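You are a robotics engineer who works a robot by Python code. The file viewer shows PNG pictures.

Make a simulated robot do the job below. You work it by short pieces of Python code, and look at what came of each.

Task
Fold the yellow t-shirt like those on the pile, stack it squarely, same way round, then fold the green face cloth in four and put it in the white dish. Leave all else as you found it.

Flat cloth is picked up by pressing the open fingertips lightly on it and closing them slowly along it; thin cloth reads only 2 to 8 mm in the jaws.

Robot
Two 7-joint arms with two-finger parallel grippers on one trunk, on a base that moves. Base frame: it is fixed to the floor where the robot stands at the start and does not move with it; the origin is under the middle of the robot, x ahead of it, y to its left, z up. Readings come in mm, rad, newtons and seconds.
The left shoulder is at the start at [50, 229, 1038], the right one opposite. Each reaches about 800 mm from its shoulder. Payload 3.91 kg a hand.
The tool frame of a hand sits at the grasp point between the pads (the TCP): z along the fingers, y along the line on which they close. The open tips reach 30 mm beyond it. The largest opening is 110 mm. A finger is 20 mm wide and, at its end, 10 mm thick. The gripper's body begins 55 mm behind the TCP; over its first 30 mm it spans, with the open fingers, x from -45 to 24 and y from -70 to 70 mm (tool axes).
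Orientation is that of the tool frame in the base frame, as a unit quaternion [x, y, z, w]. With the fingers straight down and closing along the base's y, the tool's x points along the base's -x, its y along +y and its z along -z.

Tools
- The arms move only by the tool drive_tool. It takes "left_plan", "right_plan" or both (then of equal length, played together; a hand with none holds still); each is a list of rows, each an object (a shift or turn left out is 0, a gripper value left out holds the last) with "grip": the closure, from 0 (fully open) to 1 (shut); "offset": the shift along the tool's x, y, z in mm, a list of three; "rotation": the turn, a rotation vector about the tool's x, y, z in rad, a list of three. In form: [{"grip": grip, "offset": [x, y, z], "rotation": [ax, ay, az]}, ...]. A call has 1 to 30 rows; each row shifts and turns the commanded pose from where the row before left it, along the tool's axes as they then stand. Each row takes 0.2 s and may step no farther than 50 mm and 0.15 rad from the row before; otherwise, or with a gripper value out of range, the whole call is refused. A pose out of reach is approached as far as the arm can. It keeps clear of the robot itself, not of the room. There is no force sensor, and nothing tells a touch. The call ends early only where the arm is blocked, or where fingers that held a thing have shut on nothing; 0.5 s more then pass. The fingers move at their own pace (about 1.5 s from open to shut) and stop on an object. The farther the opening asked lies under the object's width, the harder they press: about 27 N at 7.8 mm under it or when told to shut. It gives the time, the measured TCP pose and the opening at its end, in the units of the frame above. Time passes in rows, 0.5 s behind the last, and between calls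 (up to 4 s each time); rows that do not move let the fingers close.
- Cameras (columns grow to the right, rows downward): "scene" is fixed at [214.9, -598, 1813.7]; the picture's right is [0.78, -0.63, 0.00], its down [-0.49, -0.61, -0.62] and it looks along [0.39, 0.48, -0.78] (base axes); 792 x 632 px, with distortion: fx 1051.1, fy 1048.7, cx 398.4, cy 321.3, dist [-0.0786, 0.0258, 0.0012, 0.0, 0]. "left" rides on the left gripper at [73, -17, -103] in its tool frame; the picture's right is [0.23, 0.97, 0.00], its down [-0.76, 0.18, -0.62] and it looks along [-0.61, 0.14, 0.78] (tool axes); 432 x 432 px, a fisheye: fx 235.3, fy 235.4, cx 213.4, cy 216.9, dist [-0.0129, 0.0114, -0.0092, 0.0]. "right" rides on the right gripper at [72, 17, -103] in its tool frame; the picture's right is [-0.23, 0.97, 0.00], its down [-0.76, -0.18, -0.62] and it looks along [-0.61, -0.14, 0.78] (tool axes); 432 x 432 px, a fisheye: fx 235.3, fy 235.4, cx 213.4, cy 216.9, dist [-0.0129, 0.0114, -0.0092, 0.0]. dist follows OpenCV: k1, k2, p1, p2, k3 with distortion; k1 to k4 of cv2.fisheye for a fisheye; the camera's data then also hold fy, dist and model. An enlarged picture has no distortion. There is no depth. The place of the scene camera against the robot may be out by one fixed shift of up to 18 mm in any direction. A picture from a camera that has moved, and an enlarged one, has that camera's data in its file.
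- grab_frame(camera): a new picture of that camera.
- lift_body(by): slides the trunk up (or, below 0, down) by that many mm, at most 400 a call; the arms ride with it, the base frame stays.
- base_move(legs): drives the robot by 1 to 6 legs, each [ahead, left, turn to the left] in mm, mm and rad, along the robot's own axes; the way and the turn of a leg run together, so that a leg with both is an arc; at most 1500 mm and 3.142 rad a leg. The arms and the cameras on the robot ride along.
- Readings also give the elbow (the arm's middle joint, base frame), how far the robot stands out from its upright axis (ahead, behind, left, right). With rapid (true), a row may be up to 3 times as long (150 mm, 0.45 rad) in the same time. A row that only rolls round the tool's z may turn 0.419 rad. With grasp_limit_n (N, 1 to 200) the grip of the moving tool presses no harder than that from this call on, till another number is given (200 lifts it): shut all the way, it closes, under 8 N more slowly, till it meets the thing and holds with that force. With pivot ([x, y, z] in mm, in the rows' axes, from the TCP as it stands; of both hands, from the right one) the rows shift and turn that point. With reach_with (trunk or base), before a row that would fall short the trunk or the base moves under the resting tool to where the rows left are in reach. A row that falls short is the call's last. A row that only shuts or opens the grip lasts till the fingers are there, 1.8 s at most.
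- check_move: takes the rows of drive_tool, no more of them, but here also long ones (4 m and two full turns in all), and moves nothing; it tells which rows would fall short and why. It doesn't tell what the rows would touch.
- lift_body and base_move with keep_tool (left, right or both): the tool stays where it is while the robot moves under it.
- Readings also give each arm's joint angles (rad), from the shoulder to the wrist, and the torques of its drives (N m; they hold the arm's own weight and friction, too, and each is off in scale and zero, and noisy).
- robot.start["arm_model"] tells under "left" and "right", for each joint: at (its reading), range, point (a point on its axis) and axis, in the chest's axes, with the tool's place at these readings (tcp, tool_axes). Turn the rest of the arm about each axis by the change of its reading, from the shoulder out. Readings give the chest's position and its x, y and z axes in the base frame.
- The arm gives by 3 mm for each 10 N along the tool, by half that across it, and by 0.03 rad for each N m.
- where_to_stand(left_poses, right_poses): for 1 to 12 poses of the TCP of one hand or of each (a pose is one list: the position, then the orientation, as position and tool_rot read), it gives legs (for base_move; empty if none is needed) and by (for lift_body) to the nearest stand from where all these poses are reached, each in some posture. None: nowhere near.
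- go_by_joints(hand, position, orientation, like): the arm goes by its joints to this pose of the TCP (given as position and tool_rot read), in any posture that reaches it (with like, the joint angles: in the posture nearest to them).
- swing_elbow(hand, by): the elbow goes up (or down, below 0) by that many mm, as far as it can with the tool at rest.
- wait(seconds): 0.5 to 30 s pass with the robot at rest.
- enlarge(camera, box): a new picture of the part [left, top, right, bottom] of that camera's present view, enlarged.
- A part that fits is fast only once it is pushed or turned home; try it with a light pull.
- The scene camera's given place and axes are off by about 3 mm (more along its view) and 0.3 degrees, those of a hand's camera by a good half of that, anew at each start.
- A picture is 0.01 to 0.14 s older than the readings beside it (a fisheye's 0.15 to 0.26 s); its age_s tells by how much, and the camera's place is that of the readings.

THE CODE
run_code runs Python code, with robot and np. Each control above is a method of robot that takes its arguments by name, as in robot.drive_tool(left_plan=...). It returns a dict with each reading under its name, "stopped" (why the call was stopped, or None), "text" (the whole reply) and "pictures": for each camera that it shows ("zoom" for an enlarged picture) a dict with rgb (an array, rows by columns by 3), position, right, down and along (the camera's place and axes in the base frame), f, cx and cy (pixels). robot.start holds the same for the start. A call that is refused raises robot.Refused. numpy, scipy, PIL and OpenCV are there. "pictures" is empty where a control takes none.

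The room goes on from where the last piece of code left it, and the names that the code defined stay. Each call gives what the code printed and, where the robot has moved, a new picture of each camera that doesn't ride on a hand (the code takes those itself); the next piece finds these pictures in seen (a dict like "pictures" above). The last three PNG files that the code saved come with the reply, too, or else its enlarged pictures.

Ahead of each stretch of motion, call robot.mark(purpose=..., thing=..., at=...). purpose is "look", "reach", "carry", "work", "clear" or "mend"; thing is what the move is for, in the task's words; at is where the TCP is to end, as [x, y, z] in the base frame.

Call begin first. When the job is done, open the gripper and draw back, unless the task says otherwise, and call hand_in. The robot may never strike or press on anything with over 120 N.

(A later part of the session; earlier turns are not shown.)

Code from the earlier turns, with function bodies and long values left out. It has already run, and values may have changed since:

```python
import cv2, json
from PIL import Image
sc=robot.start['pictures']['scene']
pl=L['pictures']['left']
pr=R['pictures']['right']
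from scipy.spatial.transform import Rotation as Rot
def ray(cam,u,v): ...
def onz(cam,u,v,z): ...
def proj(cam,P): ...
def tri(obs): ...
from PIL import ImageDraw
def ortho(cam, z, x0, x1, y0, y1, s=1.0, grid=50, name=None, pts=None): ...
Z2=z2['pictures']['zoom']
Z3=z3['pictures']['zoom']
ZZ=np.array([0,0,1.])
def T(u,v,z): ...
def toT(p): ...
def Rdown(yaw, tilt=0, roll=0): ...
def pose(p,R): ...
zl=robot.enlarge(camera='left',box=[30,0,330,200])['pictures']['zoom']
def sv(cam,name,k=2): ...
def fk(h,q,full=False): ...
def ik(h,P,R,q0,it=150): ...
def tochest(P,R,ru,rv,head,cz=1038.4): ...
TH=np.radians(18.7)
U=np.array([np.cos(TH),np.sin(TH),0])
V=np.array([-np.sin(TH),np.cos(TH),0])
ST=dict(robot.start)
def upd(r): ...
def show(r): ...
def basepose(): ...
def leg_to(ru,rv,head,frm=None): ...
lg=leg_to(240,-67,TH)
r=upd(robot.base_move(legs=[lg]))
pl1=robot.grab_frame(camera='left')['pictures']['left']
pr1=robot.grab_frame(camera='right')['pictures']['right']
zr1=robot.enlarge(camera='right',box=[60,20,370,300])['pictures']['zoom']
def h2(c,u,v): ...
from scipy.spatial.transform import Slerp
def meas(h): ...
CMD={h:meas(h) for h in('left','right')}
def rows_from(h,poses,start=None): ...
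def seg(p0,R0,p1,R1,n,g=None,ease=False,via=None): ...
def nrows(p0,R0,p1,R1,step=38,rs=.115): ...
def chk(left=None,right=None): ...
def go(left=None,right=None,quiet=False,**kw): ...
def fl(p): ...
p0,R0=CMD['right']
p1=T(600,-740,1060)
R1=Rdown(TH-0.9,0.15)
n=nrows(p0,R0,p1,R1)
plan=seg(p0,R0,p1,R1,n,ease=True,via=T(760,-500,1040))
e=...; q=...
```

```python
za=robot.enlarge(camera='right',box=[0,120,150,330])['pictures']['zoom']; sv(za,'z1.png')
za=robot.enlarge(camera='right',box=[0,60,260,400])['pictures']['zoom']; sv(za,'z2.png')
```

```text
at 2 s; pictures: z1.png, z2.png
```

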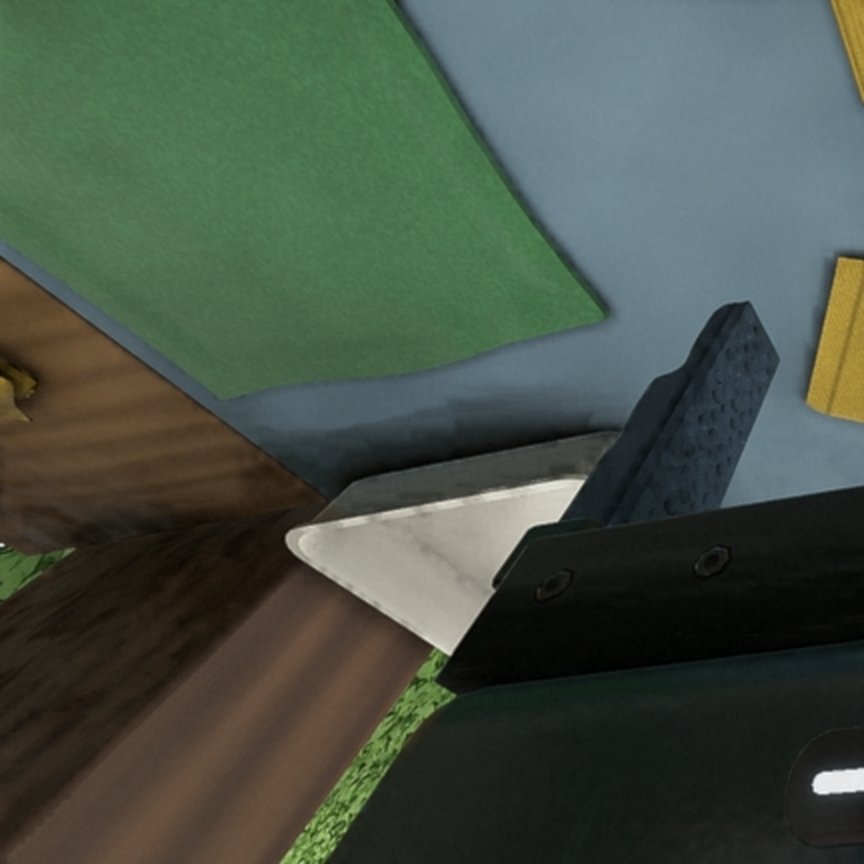

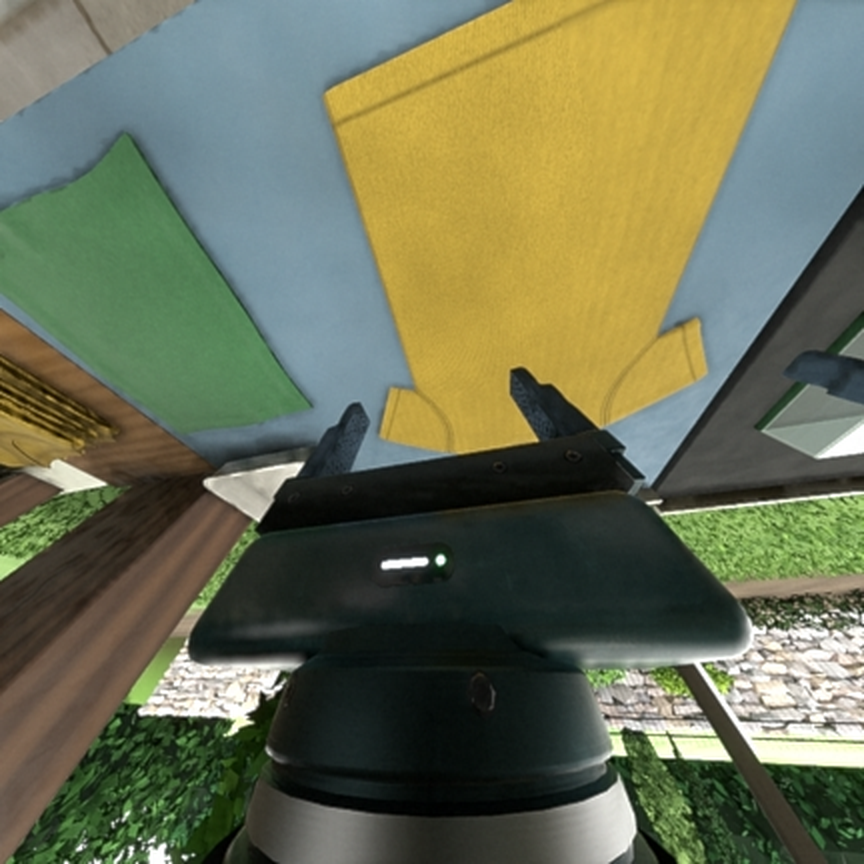

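```python
zb=robot.enlarge(camera='right',box=[0,120,150,330])['pictures']['zoom']
pa=toT(onz(zb,325/2,500/2,797)); pb=toT(onz(zb,75/2,548/2,797)); print(pa,pb,'pile',toT(onz(zb,36/2,385/2,800)))
assert min(pa[0],pb[0])>820
p0,R0=CMD['right']
p1=T(610,-760,1030); R1=Rdown(TH-0.9,0.15)
n=16; plan=seg(p0,R0,p1,R1,n,ease=True,via=T(720,-500,1020))
r=chk(right=plan)
assert 'every row' in r['text']
robot.mark(purpose='look',thing='pile of folded t-shirts',at=fl(p1))
go(right=plan)
pr2=robot.grab_frame(camera='right')['pictures']['right']; sv(pr2,'r0.png')
```

```text
[ 851.5 -704.   797. ] [ 852.2 -947.4  797. ] pile [ 721.4 -778.   800. ]
right_plan 16 max step 45.7 0.071
every row is in reach
right err [ 0.7  0.5 -0.5] rot 0.005
stopped None t 5.7
left T [760.9 164.3 952.8] w 109.9 q [1.826, 0.733, -1.623, 1.466, 1.751, -1.709, 0.737] elb [ 530.6  351.4 1097.7]
right T [ 610.7 -759.5 1029.5] w 109.9 q [2.107, 1.347, -1.576, 0.925, -1.866, 1.913, -2.754] elb [ 364.2 -595.3 1083. ]
base [256.0, 9.4, 0.324] chestT [ 241.7  -68.1 1038.2] out [560.0, 300.0, 480.0, 740.0]
at 6 s; pictures: scene, r0.png
```

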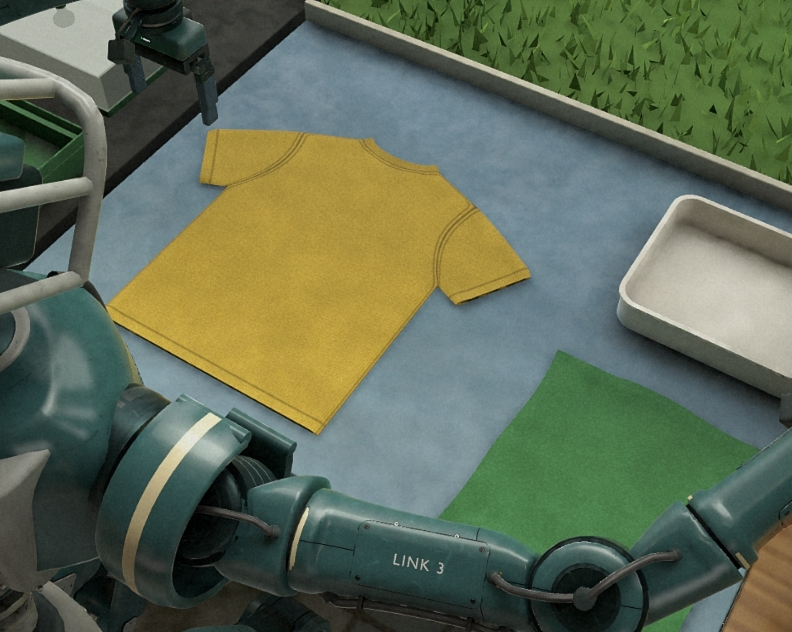

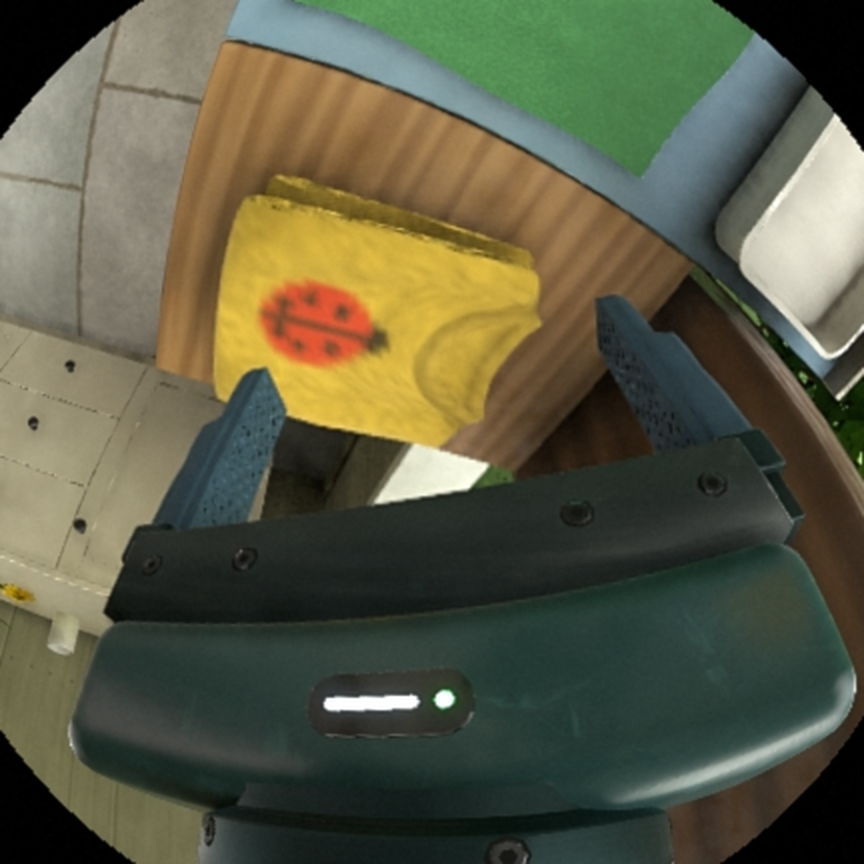

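```python
zp=robot.enlarge(camera='right',box=[95,70,285,240])['pictures']['zoom']; sv(zp,'z1.png',2.4)
zp2=robot.enlarge(camera='right',box=[110,75,200,135])['pictures']['zoom']; sv(zp2,'z2.png',2.4)
zp3=robot.enlarge(camera='right',box=[195,100,285,190])['pictures']['zoom']; sv(zp3,'z3.png',2.4)
sc2=seen['scene']
```

```text
at 6 s; pictures: z1.png, z2.png, z3.png
```

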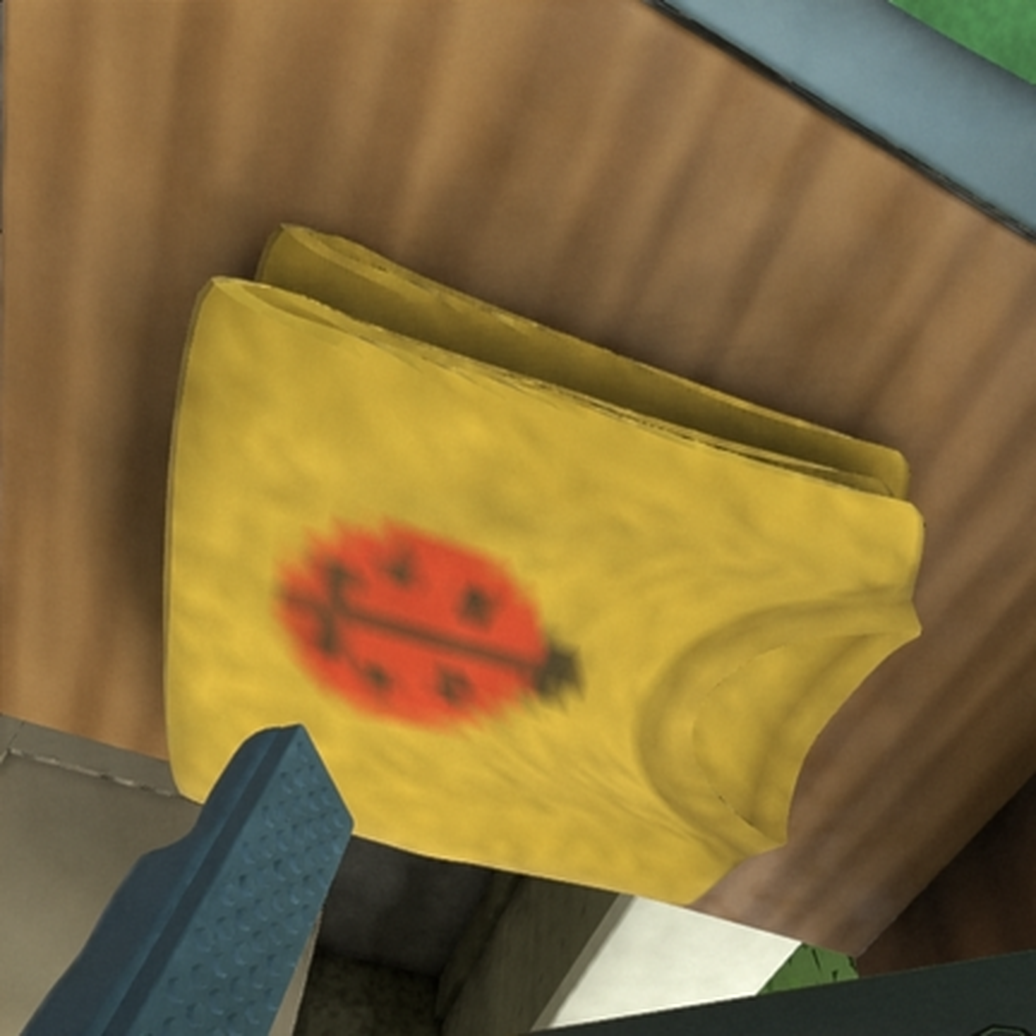

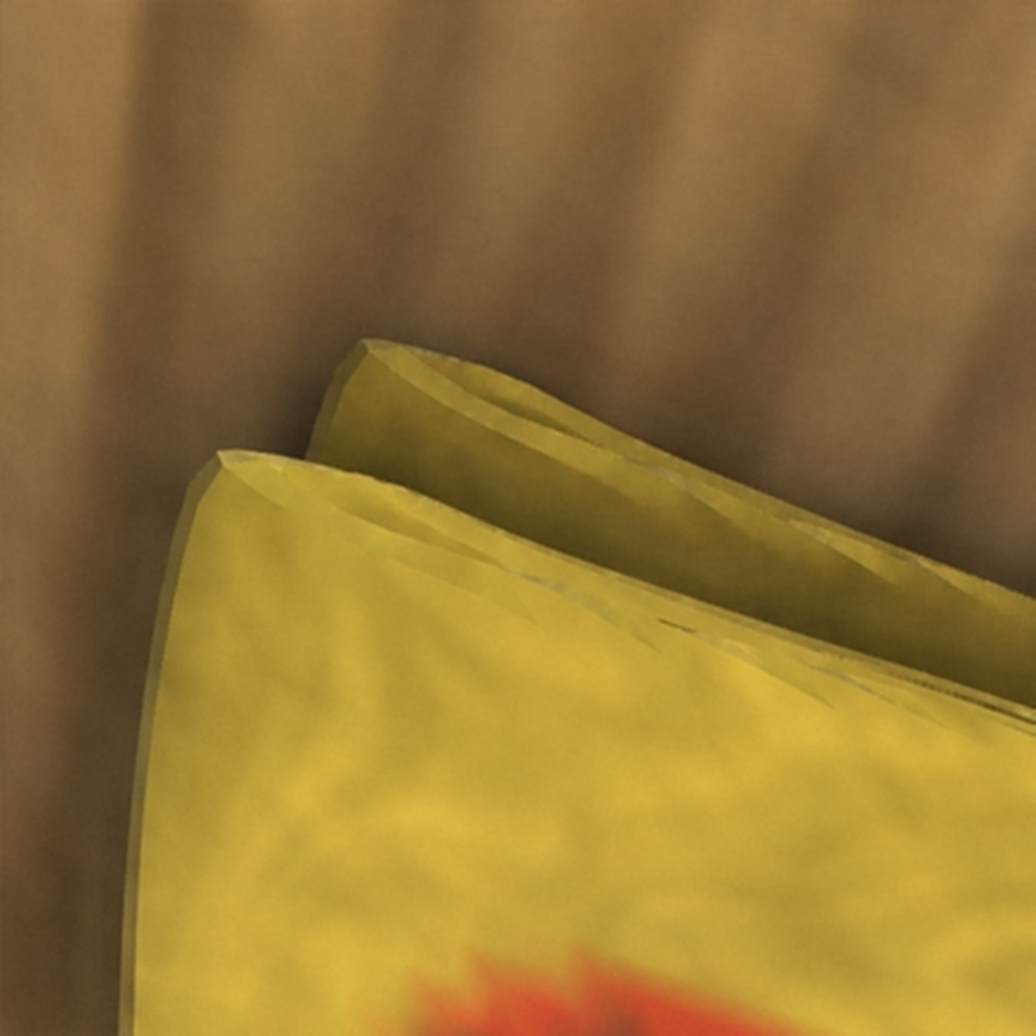

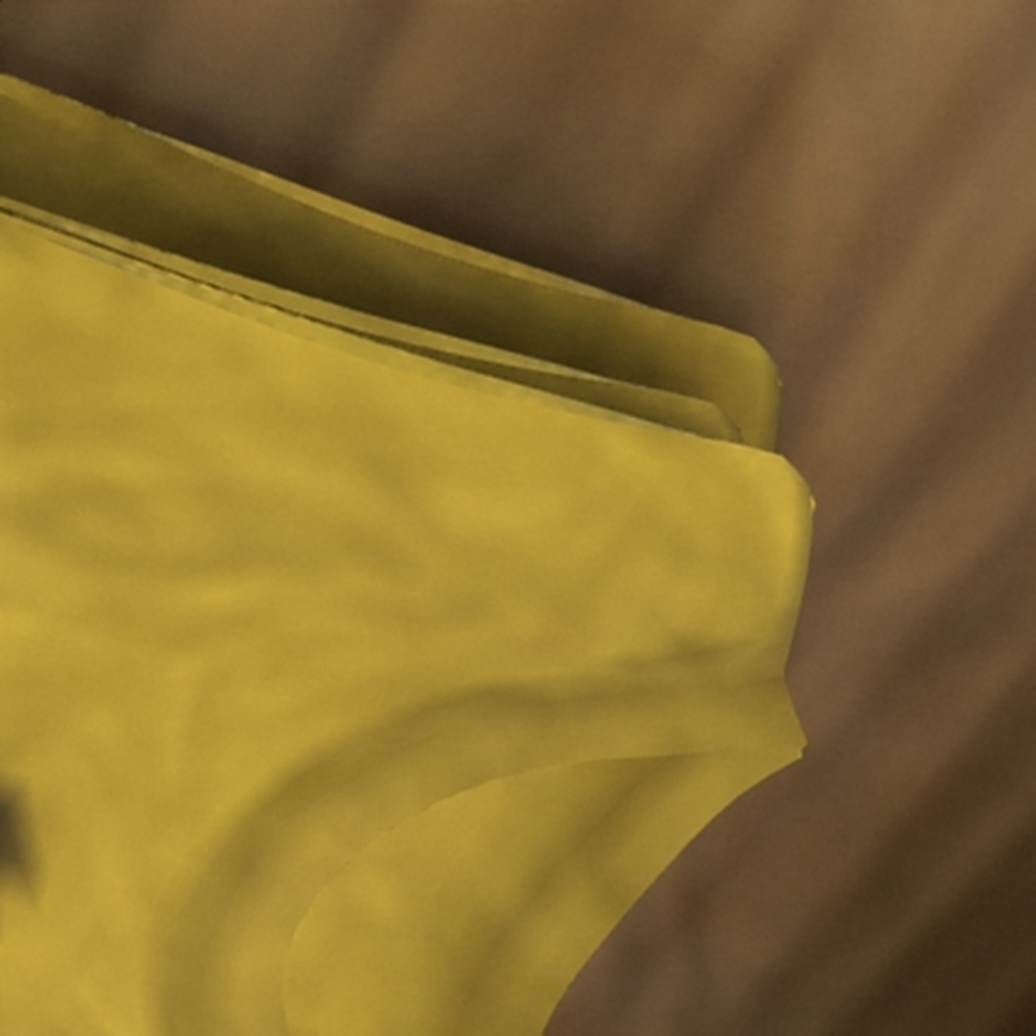

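```python
def orthoT(cam,z,u0,u1,v0,v1,s=2.0,grid=50,name=None,pts=None,lines=None):
    H=int((u1-u0)*s); W=int((v1-v0)*s)
    us=u1-(np.arange(H)+.5)/s; vs=v1-(np.arange(W)+.5)/s
    A,B=np.meshgrid(us,vs,indexing='ij')
    P=A.reshape(-1,1)*U+B.reshape(-1,1)*V+ZZ*z
    uv=proj(cam,P).reshape(H,W,2).astype(np.float32)
    behind=((P-cam['position'])@cam['along']<0).reshape(H,W); uv[behind]=-50
    im=cv2.remap(cam['rgb'],uv[...,0],uv[...,1],cv2.INTER_CUBIC)
    if name:
        I=Image.fromarray(im); d=ImageDraw.Draw(I,'RGBA')
        if grid:
            for x in range(int(np.ceil(u0/grid)*grid),int(u1)+1,grid):
                d.line([(0,(u1-x)*s),(W,(u1-x)*s)],fill=(255,255,255,70)); d.text((2,(u1-x)*s),str(x),fill=(255,0,0,255))
            for y in range(int(np.ceil(v0/grid)*grid),int(v1)+1,grid):
                d.line([((v1-y)*s,0),((v1-y)*s,H)],fill=(255,255,255,70)); d.text(((v1-y)*s+2,2),str(y),fill=(255,0,0,255))
        for p in (pts or []):
            a=(v1-p[1])*s; b=(u1-p[0])*s; d.ellipse([a-3,b-3,a+3,b+3],outline=(255,0,255,255))
        for l in (lines or []):
            d.line([((v1-p[1])*s,(u1-p[0])*s) for p in l],fill=(255,0,255,200))
        I.save(name)
    return im
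print('cam',toT(zp['position']))
# triangulate pile corners with the earlier side view
za=za
def hk(c,u,v,k): return (c,(u+.5)/k-.5,(v+.5)/k-.5)
print('bottom far-left',[ (toT(p),e) for p,e in [tri([hk(zp,905,455,2.4),hk(zb,36,385,2)])]])
print('cab front-left',[ (toT(p),e) for p,e in [tri([h2(pr2,224,40),h2(pr,125,515)])]])
print('cab front-right',[ (toT(p),e) for p,e in [tri([h2(pr2,157,367),h2(pr,50,567)])]])
print('green far-right',[ (toT(p),e) for p,e in [tri([h2(pr2,642,178),h2(zb,219,398)])]])
orthoT(zp,825,480,800,-1020,-700,s=3,grid=20,name='o1.png')
sv(za,'z2.png',2.4)
```

```text
cam [ 568.2 -681.9 1121.1]
bottom far-left [(array([ 717.2, -775.7,  799.1]), [4.0, 4.0])]
cab front-left [(array([ 454.8, -708.2,  790.8]), [5.4, 5.4])]
cab front-right [(array([  453.2, -1010.7,   787.4]), [5.1, 5.1])]
green far-right [(array([ 754.3, -678.7,  799.3]), [1.2, 1.2])]
at 6 s; pictures: o1.png, z2.png
```

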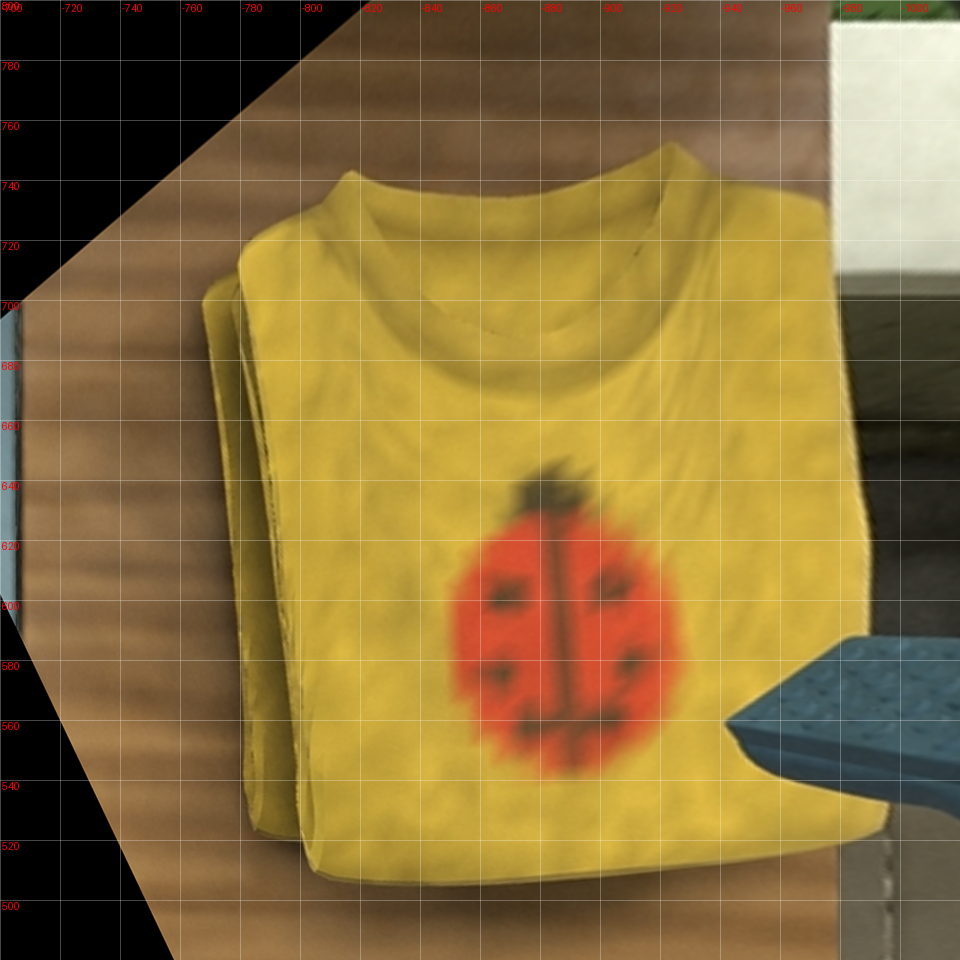

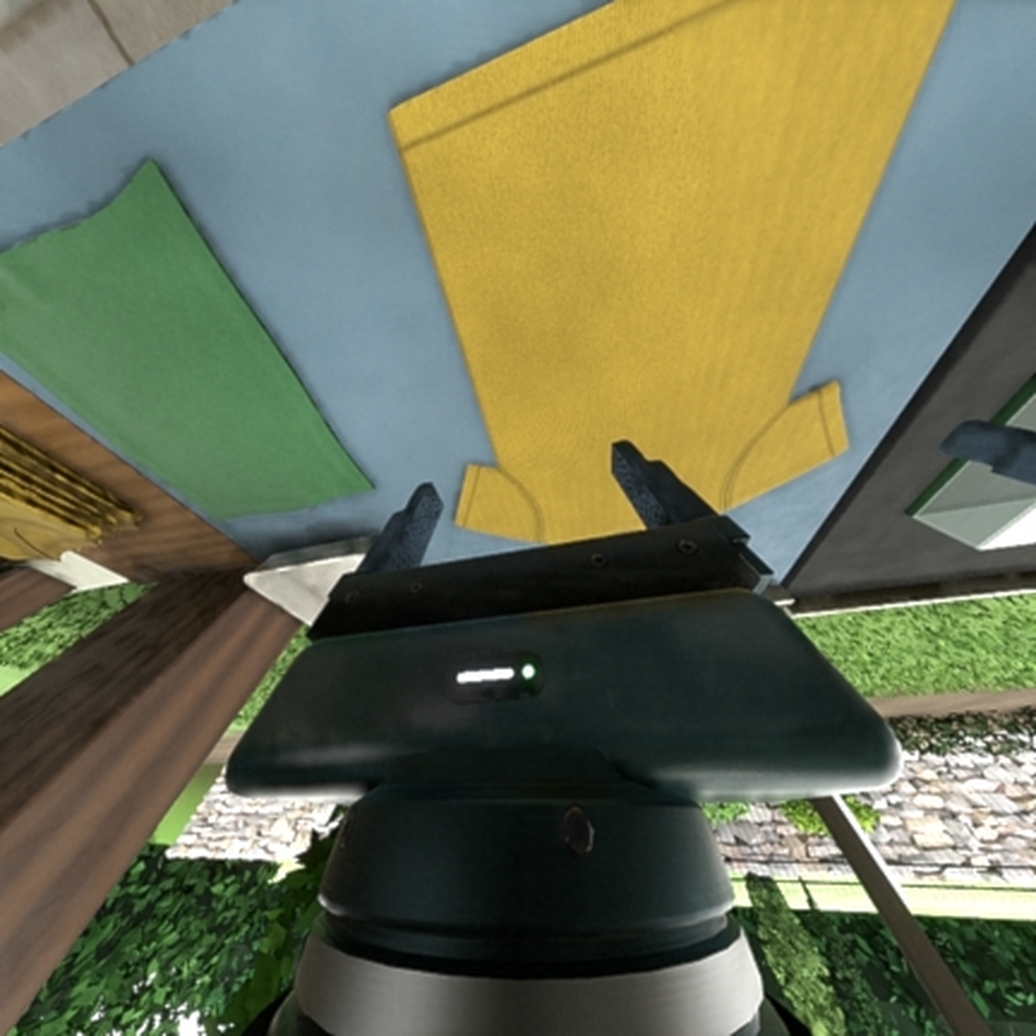

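```python
from scipy.optimize import least_squares
Z2b=robot.enlarge(camera='scene',box=[90,110,560,450])['pictures']['zoom']; sv(Z2b,'z2.png',1.5)
# correspondences: hand-camera points on the cloth top (z=798) vs. the first scene enlargement
zc=798.
pts={'slvLlow':(onz(*h2(pl1,389,234),zc),Z2,223,162),'slvLtop':(onz(*h2(pl1,446,386),zc),Z2,238,80),'pitL':(onz(*h2(pl1,322,247),zc),Z2,268,170),
 'slvRlow':(onz(*h2(pr1,332,332),zc),Z2,626,353),'slvRtop':(onz(*h2(pr1,307,444),zc),Z2,745,311),'pitR':(onz(*h2(pr1,389,340),zc),Z2,598,327),
 'hemL':(onz(*h2(pl,503,146),zc),Z2,64,369),'hemR':(onz(*h2(pr,547,341),zc),sc,319,432),
 'gfl':(onz(*h2(pr1,177,381),zc),Z3,445,237),'gnl':(onz(*h2(pr,332,421),zc),Z3,276,474),'gfr':(onz(*h2(pr2,642,178),zc),Z3,741,382)}
def corr(cam,x):
    c=dict(cam); Rm=Rot.from_rotvec(x[3:6]).as_matrix()
    c['position']=np.array(cam['position'])+x[:3]
    for k in('right','down','along'): c[k]=Rm@np.array(cam[k])
    return c
def res(x):
    o=[]
    for k,(P,c,u,v) in pts.items(): o+=list((onz(corr(c,x),u,v,zc)-P)[:2]/1.5)
    return np.r_[o,x[:3]/12,x[3:]/0.005]
s=least_squares(res,np.zeros(6)); XS=s.x; print(XS.round(4))
for k,(P,c,u,v) in pts.items(): print(k,toT(P),(toT(onz(corr(c,XS),u,v,zc))-toT(P)).round(1))
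def S(cam): return corr(cam,XS)
orthoT(S(Z2b),798,470,1000,-370,240,s=1.7,grid=50,name='o1.png')
zl2=robot.enlarge(camera='left',box=[0,60,200,330])['pictures']['zoom']; sv(zl2,'z1.png',2.4)
```

```text
[ 9.6168e+00 -7.6255e+00 -5.3800e-01 -9.0000e-04  2.4000e-03 -3.8000e-03]
slvLlow [755.9 141.4 798. ] [0.8 0.3 0. ]
slvLtop [846.8 195.5 798. ] [1.  1.8 0. ]
pitL [770.1 105.3 798. ] [-0.4 -3.1  0. ]
slvRlow [ 755.4 -269.3  798. ] [1.3 3.4 0. ]
slvRtop [ 845.1 -324.6  798. ] [ 0.7 -1.1  0. ]
pitR [ 771.4 -232.8  798. ] [-3.3 -0.4  0. ]
hemL [509.6 102.4 798. ] [-1.5 -0.4  0. ]
hemR [ 508.6 -229.8  798. ] [ 2.1 -0.3  0. ]
gfl [ 758.9 -407.9  798. ] [ 0.  -0.8  0. ]
gnl [ 485.1 -401.1  798. ] [-1.4  0.6  0. ]
gfr [ 753.7 -678.6  798. ] [0.8 0.2 0. ]
at 6 s; pictures: z2.png, o1.png, z1.png
```

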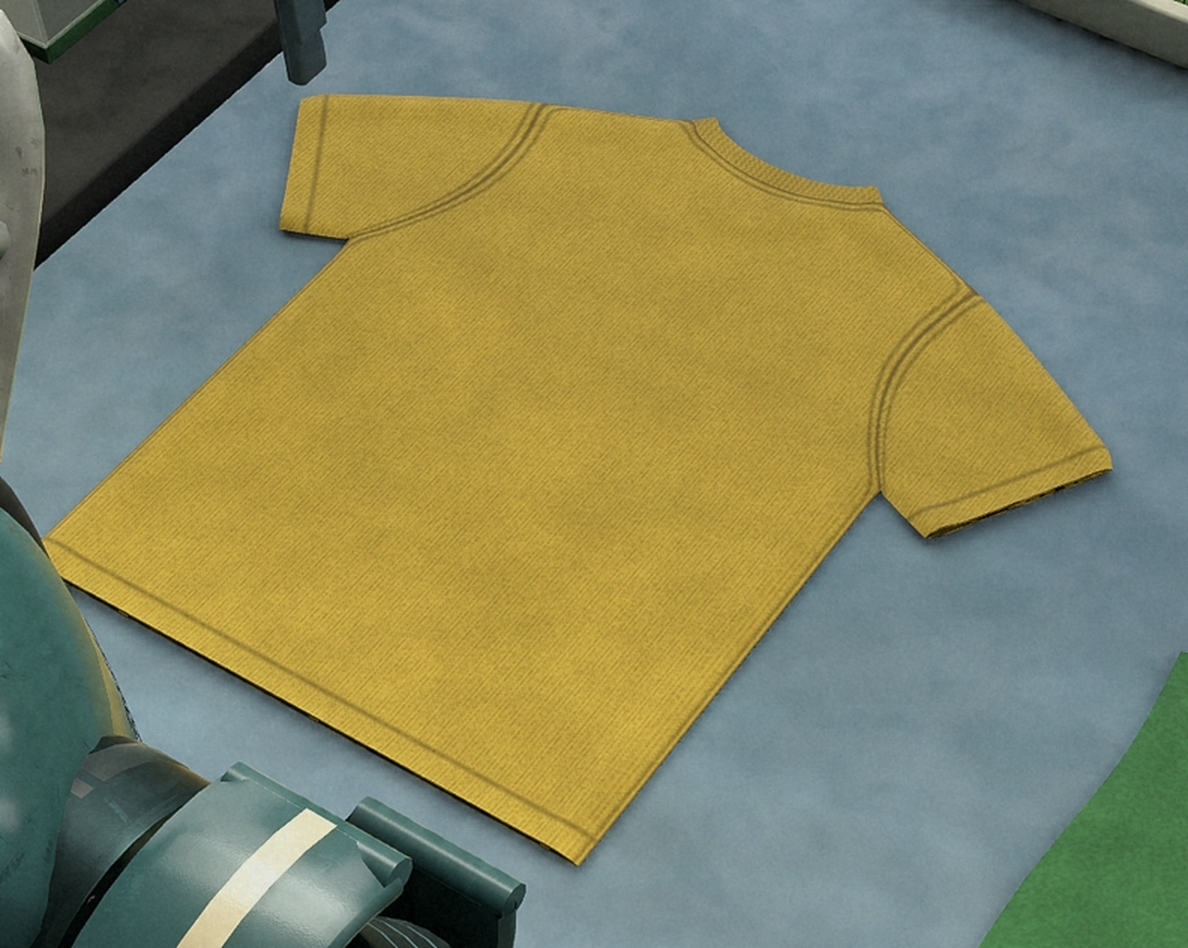

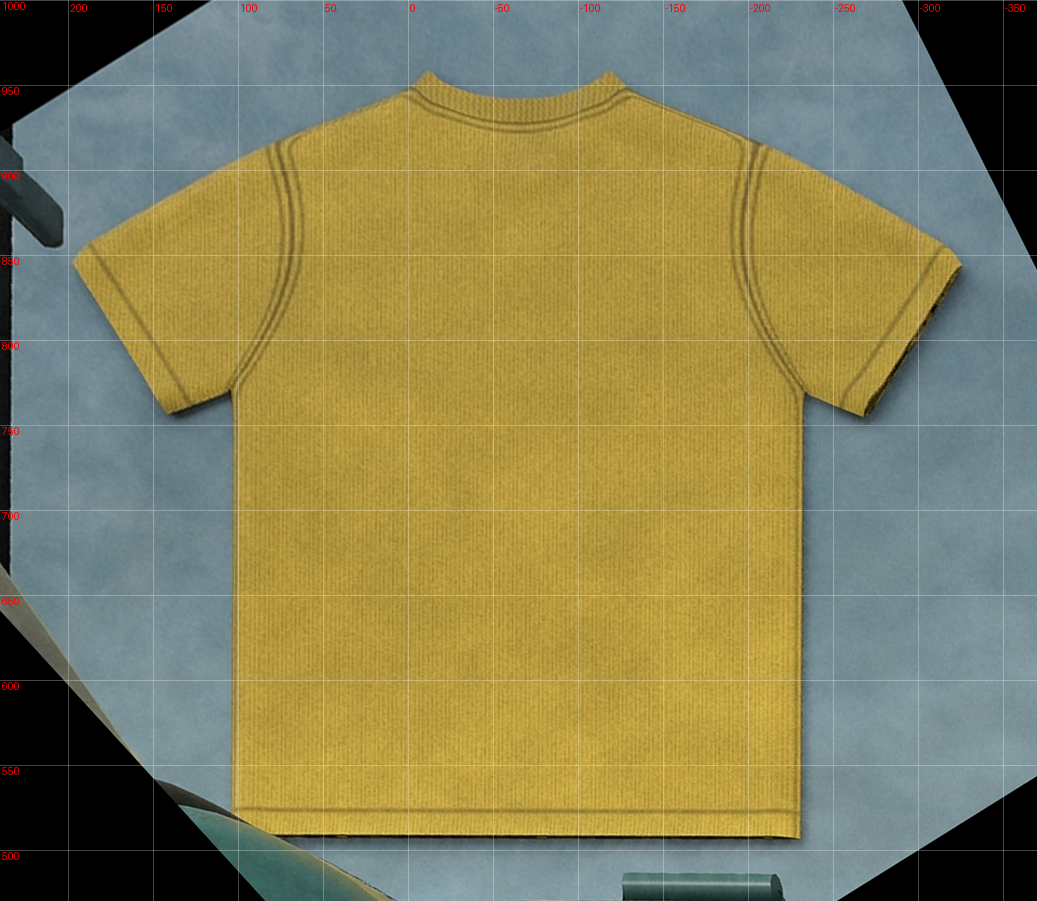

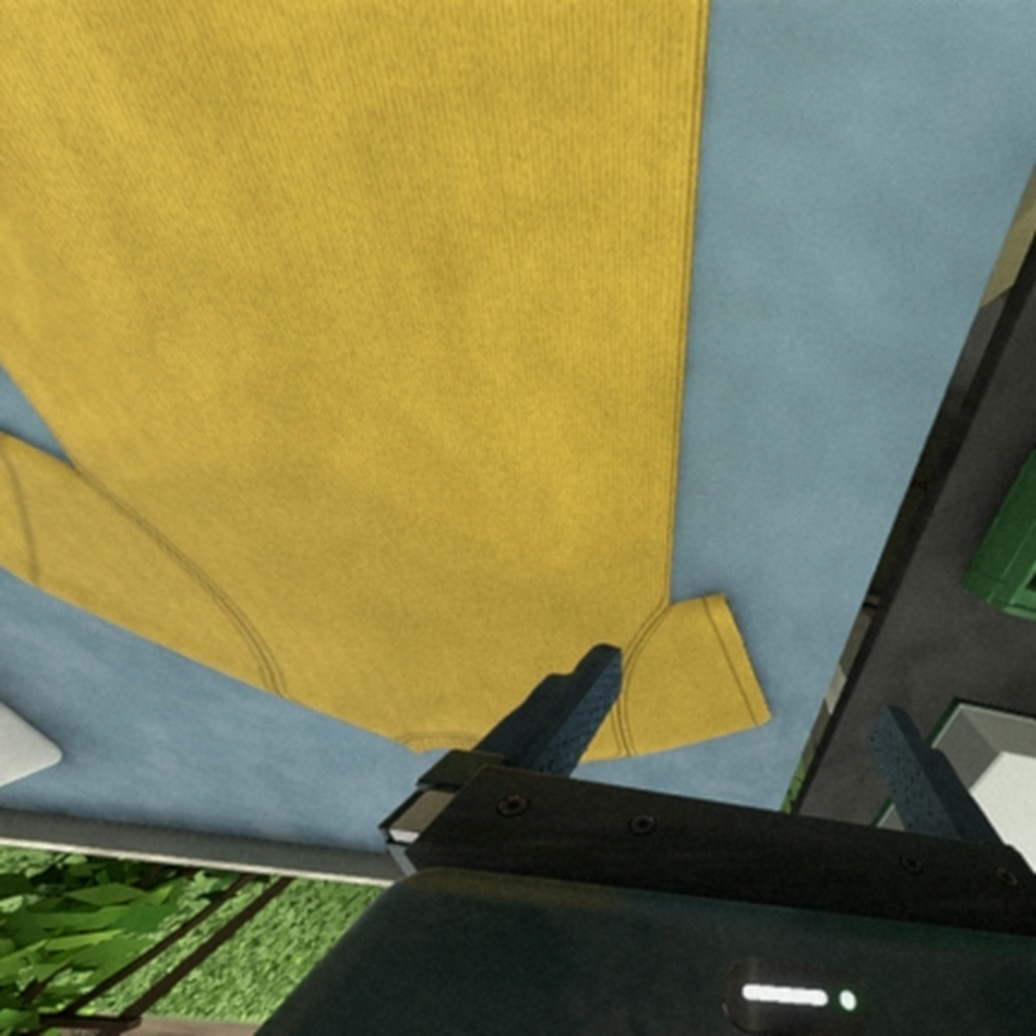

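```python
a=robot.enlarge(camera='scene',box=[430,230,560,330])['pictures']['zoom']; sv(a,'z1.png',1.3)
b=robot.enlarge(camera='scene',box=[240,360,370,460])['pictures']['zoom']; sv(b,'z2.png',1.3)
zp4=robot.enlarge(camera='right',box=[300,10,432,200])['pictures']['zoom']; sv(zp4,'z3.png',2)
```

```text
at 6 s; pictures: z1.png, z2.png, z3.png
```

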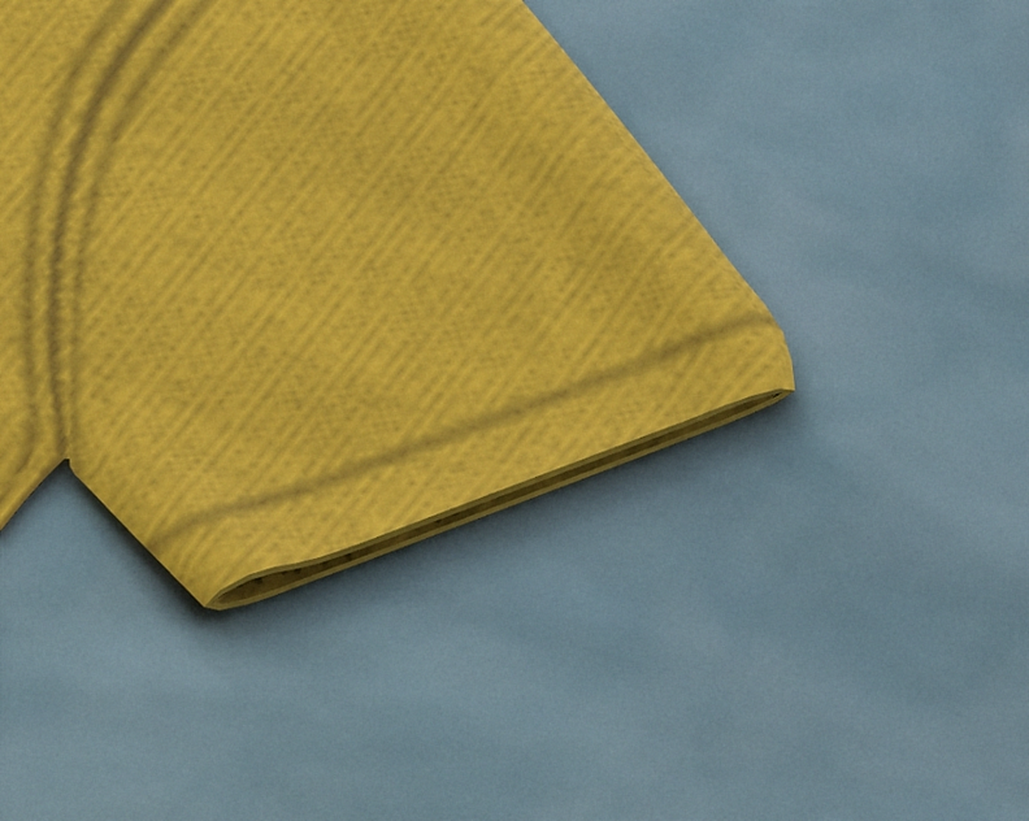

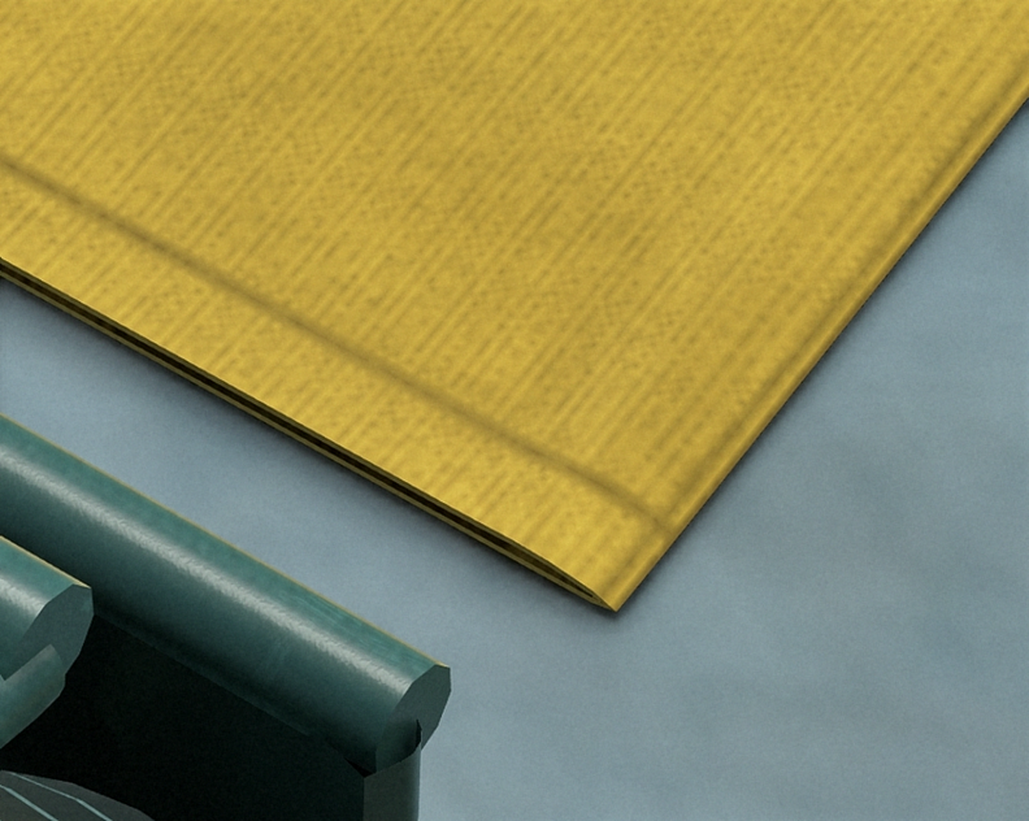

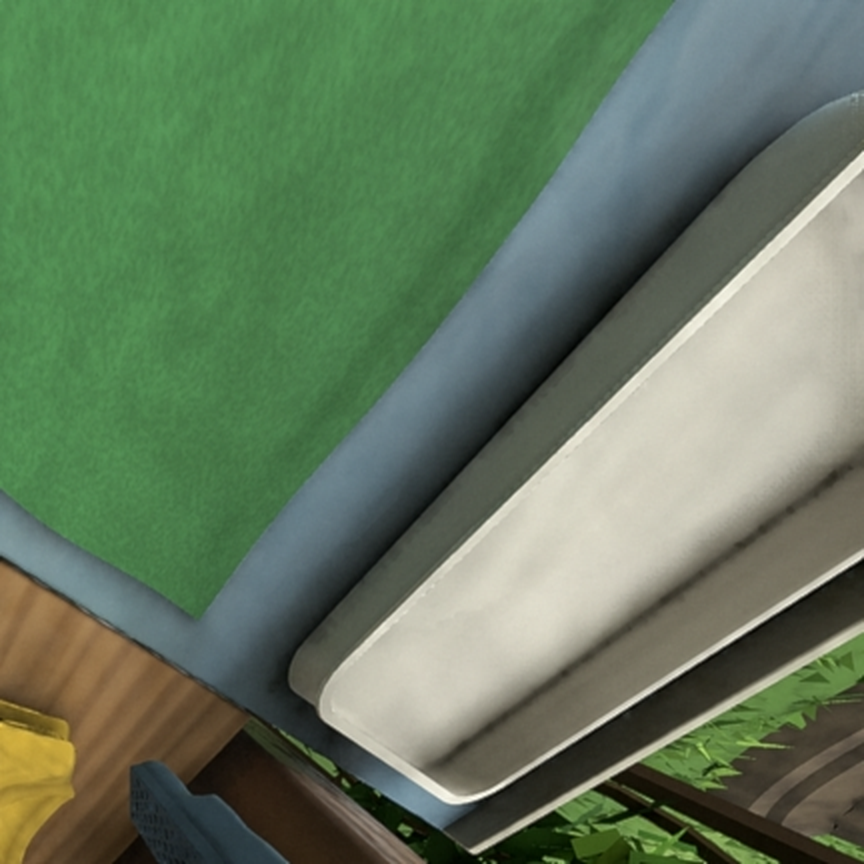

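```python
def RT(yaw=0,tilt=0,roll=0): return Rdown(TH+yaw,tilt,roll)
def tipP(u,v,z,R): return T(u,v,z)-30*R[:,2]
def G(w): return float(np.clip(1-w/110.,0,1))
def tipT(h): p,R=meas(h); return toT(p+30*R[:,2])
n=18
Rr=RT(); pR=tipP(835,-290,815,Rr)
Rl=RT(); pL=tipP(530,-206,815,Rl)
plR=seg(*CMD['right'],pR,Rr,n,g=G(38),ease=True,via=T(790,-330,990))
plL=seg(*CMD['left'],pL,Rl,n,g=G(38),ease=True,via=T(540,-120,950))
r=chk(left=plL,right=plR)
def arms(planL,planR,ql=None,qr=None,stand=None):
    # rough clearance of the two arms' centre lines
    p,h=basepose(); b=toT(np.r_[p,0]); stand=stand or (b[0],b[1],h,ST['chest position'][2])
    ql=ql if ql is not None else ST['left_joint angles']; qr=qr if qr is not None else ST['right_joint angles']; out=[]
    for (pl_,Rl_,_),(pr_,Rr_,_) in zip(planL,planR):
        ql,el=ik('left',*tochest(pl_,Rl_,*stand),ql); qr,er=ik('right',*tochest(pr_,Rr_,*stand),qr)
        def line(h,q):
            P,A,pt,_=fk(h,q,True); k=[pt[1],pt[3],pt[5],P-55*A[:,2]]
            return np.vstack([np.linspace(k[i],k[i+1],12) for i in range(3)])
        a,b=line('left',ql),line('right',qr)
        out.append((int(np.linalg.norm(a[:,None]-b[None],axis=-1).min()),int(el),int(er)))
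    return out,ql,qr
o,ql,qr=arms(plL,plR); print(o,ql.round(2),qr.round(2))
```

```text
left_plan 18 max step 35.8 0.001
right_plan 18 max step 45.6 0.063
every row is in reach
[(458, 0, 0), (458, 0, 0), (458, 0, 0), (458, 0, 0), (458, 0, 0), (458, 0, 0), (440, 0, 0), (408, 0, 0), (378, 0, 0), (346, 0, 0), (318, 0, 0), (290, 0, 0), (264, 0, 0), (242, 0, 0), (223, 0, 0), (207, 0, 0), (195, 0, 0), (186, 0, 0)] [ 1.73 -0.18 -1.7   1.68  1.71 -1.4   1.84] [ 1.6   0.51 -1.64  1.07 -1.52  1.53 -2.58]
at 6 s; pictures: scene
```

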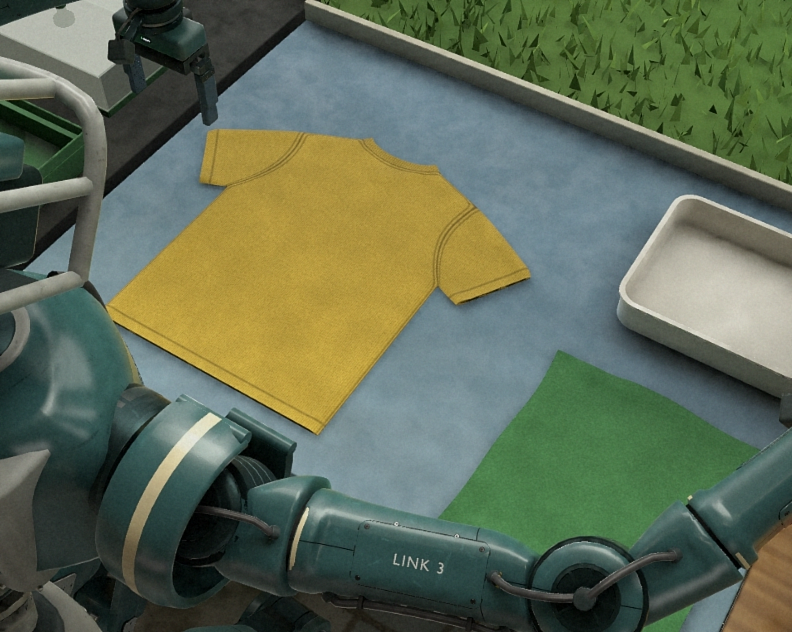

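```python
for lr,tr_,ll,tl in [(-.45,.35,-.6,0),(-.5,.4,-.6,0.15),(-.35,.35,-.5,0)]:
    Re=RT(0,tr_,lr); Le=RT(0,tl,ll)
    eR=[(pR,Rr,None)]+seg(pR,Rr,tipP(835,-58,812,Re),Re,6,via=T(835,-160,1000))
    eL=[(pL,Rl,None)]+seg(pL,Rl,tipP(530,-140,812,Le),Le,6,via=T(530,-165,870))
    print(arms(eL[1:],eR[1:],ql,qr))
    chk(left=plL[2::3]+eL[1:],right=plR[2::3]+eR[1:])
```

```text
([(202, 0, 0), (213, 0, 0), (213, 0, 0), (202, 0, 0), (185, 0, 0), (155, 0, 0)], array([ 1.54328368,  0.46013592, -1.71452008,  2.25177872,  1.28219203,
       -0.88574977,  1.87448828]), array([ 1.61694855, -0.27701769, -1.87723819,  0.73096564, -1.8248294 ,
        1.60365895, -2.0507678 ]))
left_plan 12 max step 104.8 0.1
right_plan 12 max step 134.1 0.186
every row is in reach
([(200, 0, 0), (211, 0, 0), (218, 0, 0), (212, 0, 0), (195, 0, 0), (164, 0, 0)], array([ 1.59227682,  0.42794757, -1.77541033,  2.32849998,  1.05280748,
       -0.91438408,  2.03101107]), array([ 1.61187299, -0.30336919, -1.90756715,  0.72636954, -1.86180421,
        1.6189213 , -2.00480123]))
left_plan 12 max step 104.8 0.103
right_plan 12 max step 134.1 0.186
every row is in reach
([(200, 0, 0), (210, 0, 0), (212, 0, 0), (201, 0, 0), (185, 0, 0), (162, 0, 0)], array([ 1.59031391,  0.38998197, -1.71005079,  2.21403623,  1.35521277,
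       -0.97444643,  1.88685838]), array([ 1.63474459, -0.17970317, -1.83614329,  0.87287565, -1.81372107,
        1.54339079, -2.01301508]))
left_plan 12 max step 104.8 0.083
right_plan 12 max step 134.1 0.186
every row is in reach
at 6 s; pictures: scene
```

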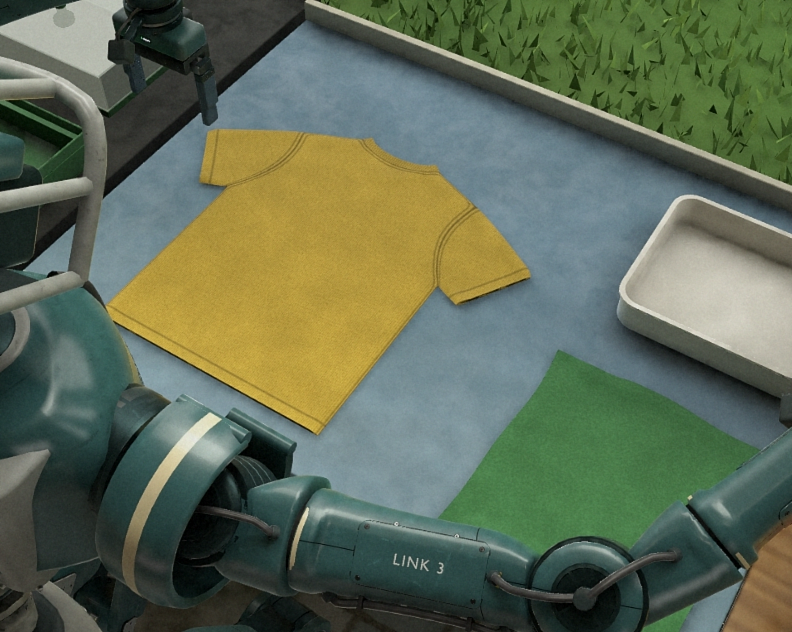

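```python
robot.mark(purpose='reach',thing='yellow t-shirt, right sleeve and hem corner',at=fl(pR))
go(left=plL[:4],right=plR[:4],quiet=True)
pr3=robot.grab_frame(camera='right')['pictures']['right']
uv=proj(pr3,[T(505,-800,830),T(520,-990,830),T(750,-975,830),T(720,-770,830)]); print(uv)
bx=[max(0,int(uv[:,0].min()-12)),max(0,int(uv[:,1].min()-12)),int(uv[:,0].max()+12),int(uv[:,1].max()+12)]
zq=robot.enlarge(camera='right',box=bx)['pictures']['zoom']; sv(zq,'z1.png',2.4)
r=go(left=plL[4:],right=plR[4:])
print(r['left_joint torques'],r['right_joint torques'])
def hands(k=2):
    a=robot.grab_frame(camera='left')['pictures']['left']; b=robot.grab_frame(camera='right')['pictures']['right']
    im=np.hstack([a['rgb'][:300],b['rgb'][:300]]); Image.fromarray(im).resize((int(864*k),int(300*k)),Image.LANCZOS).save('hands.png'); return a,b
hl,hr=hands()
```

```text
left err [ 0.4 -0.1  0.2] rot 0.002
right err [ 0.7 -0.3  0. ] rot 0.004
[[ 55.62935324 153.80582637]
 [ 52.22948713 227.22575347]
 [150.80031392 263.29901618]
 [184.4335225  197.35548871]]
left err [ 1.5 -0.5 -0.4] rot 0.005
right err [-0.6 -0.2  0.2] rot 0.006
stopped None t 10.7
left T [ 531.5 -206.5  844.6] w 38.1 q [1.724, -0.182, -1.7, 1.672, 1.71, -1.403, 1.836] elb [ 591.3   83.9 1083. ]
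right T [ 834.4 -290.2  845.2] w 38.5 q [1.628, 0.51, -1.698, 1.082, -1.478, 1.503, -2.585] elb [ 568.9 -433.5 1053. ]
base [256.0, 9.4, 0.324] chestT [ 241.5  -68.  1038.9] out [640.0, 300.0, 300.0, 430.0]
[14.58, 1.89, 4.39, -0.05, -0.19, 0.21, -0.05] [15.79, 0.49, 6.17, -1.27, 0.01, -0.07, -0.02]
at 11 s; pictures: scene, z1.png, hands.png
```

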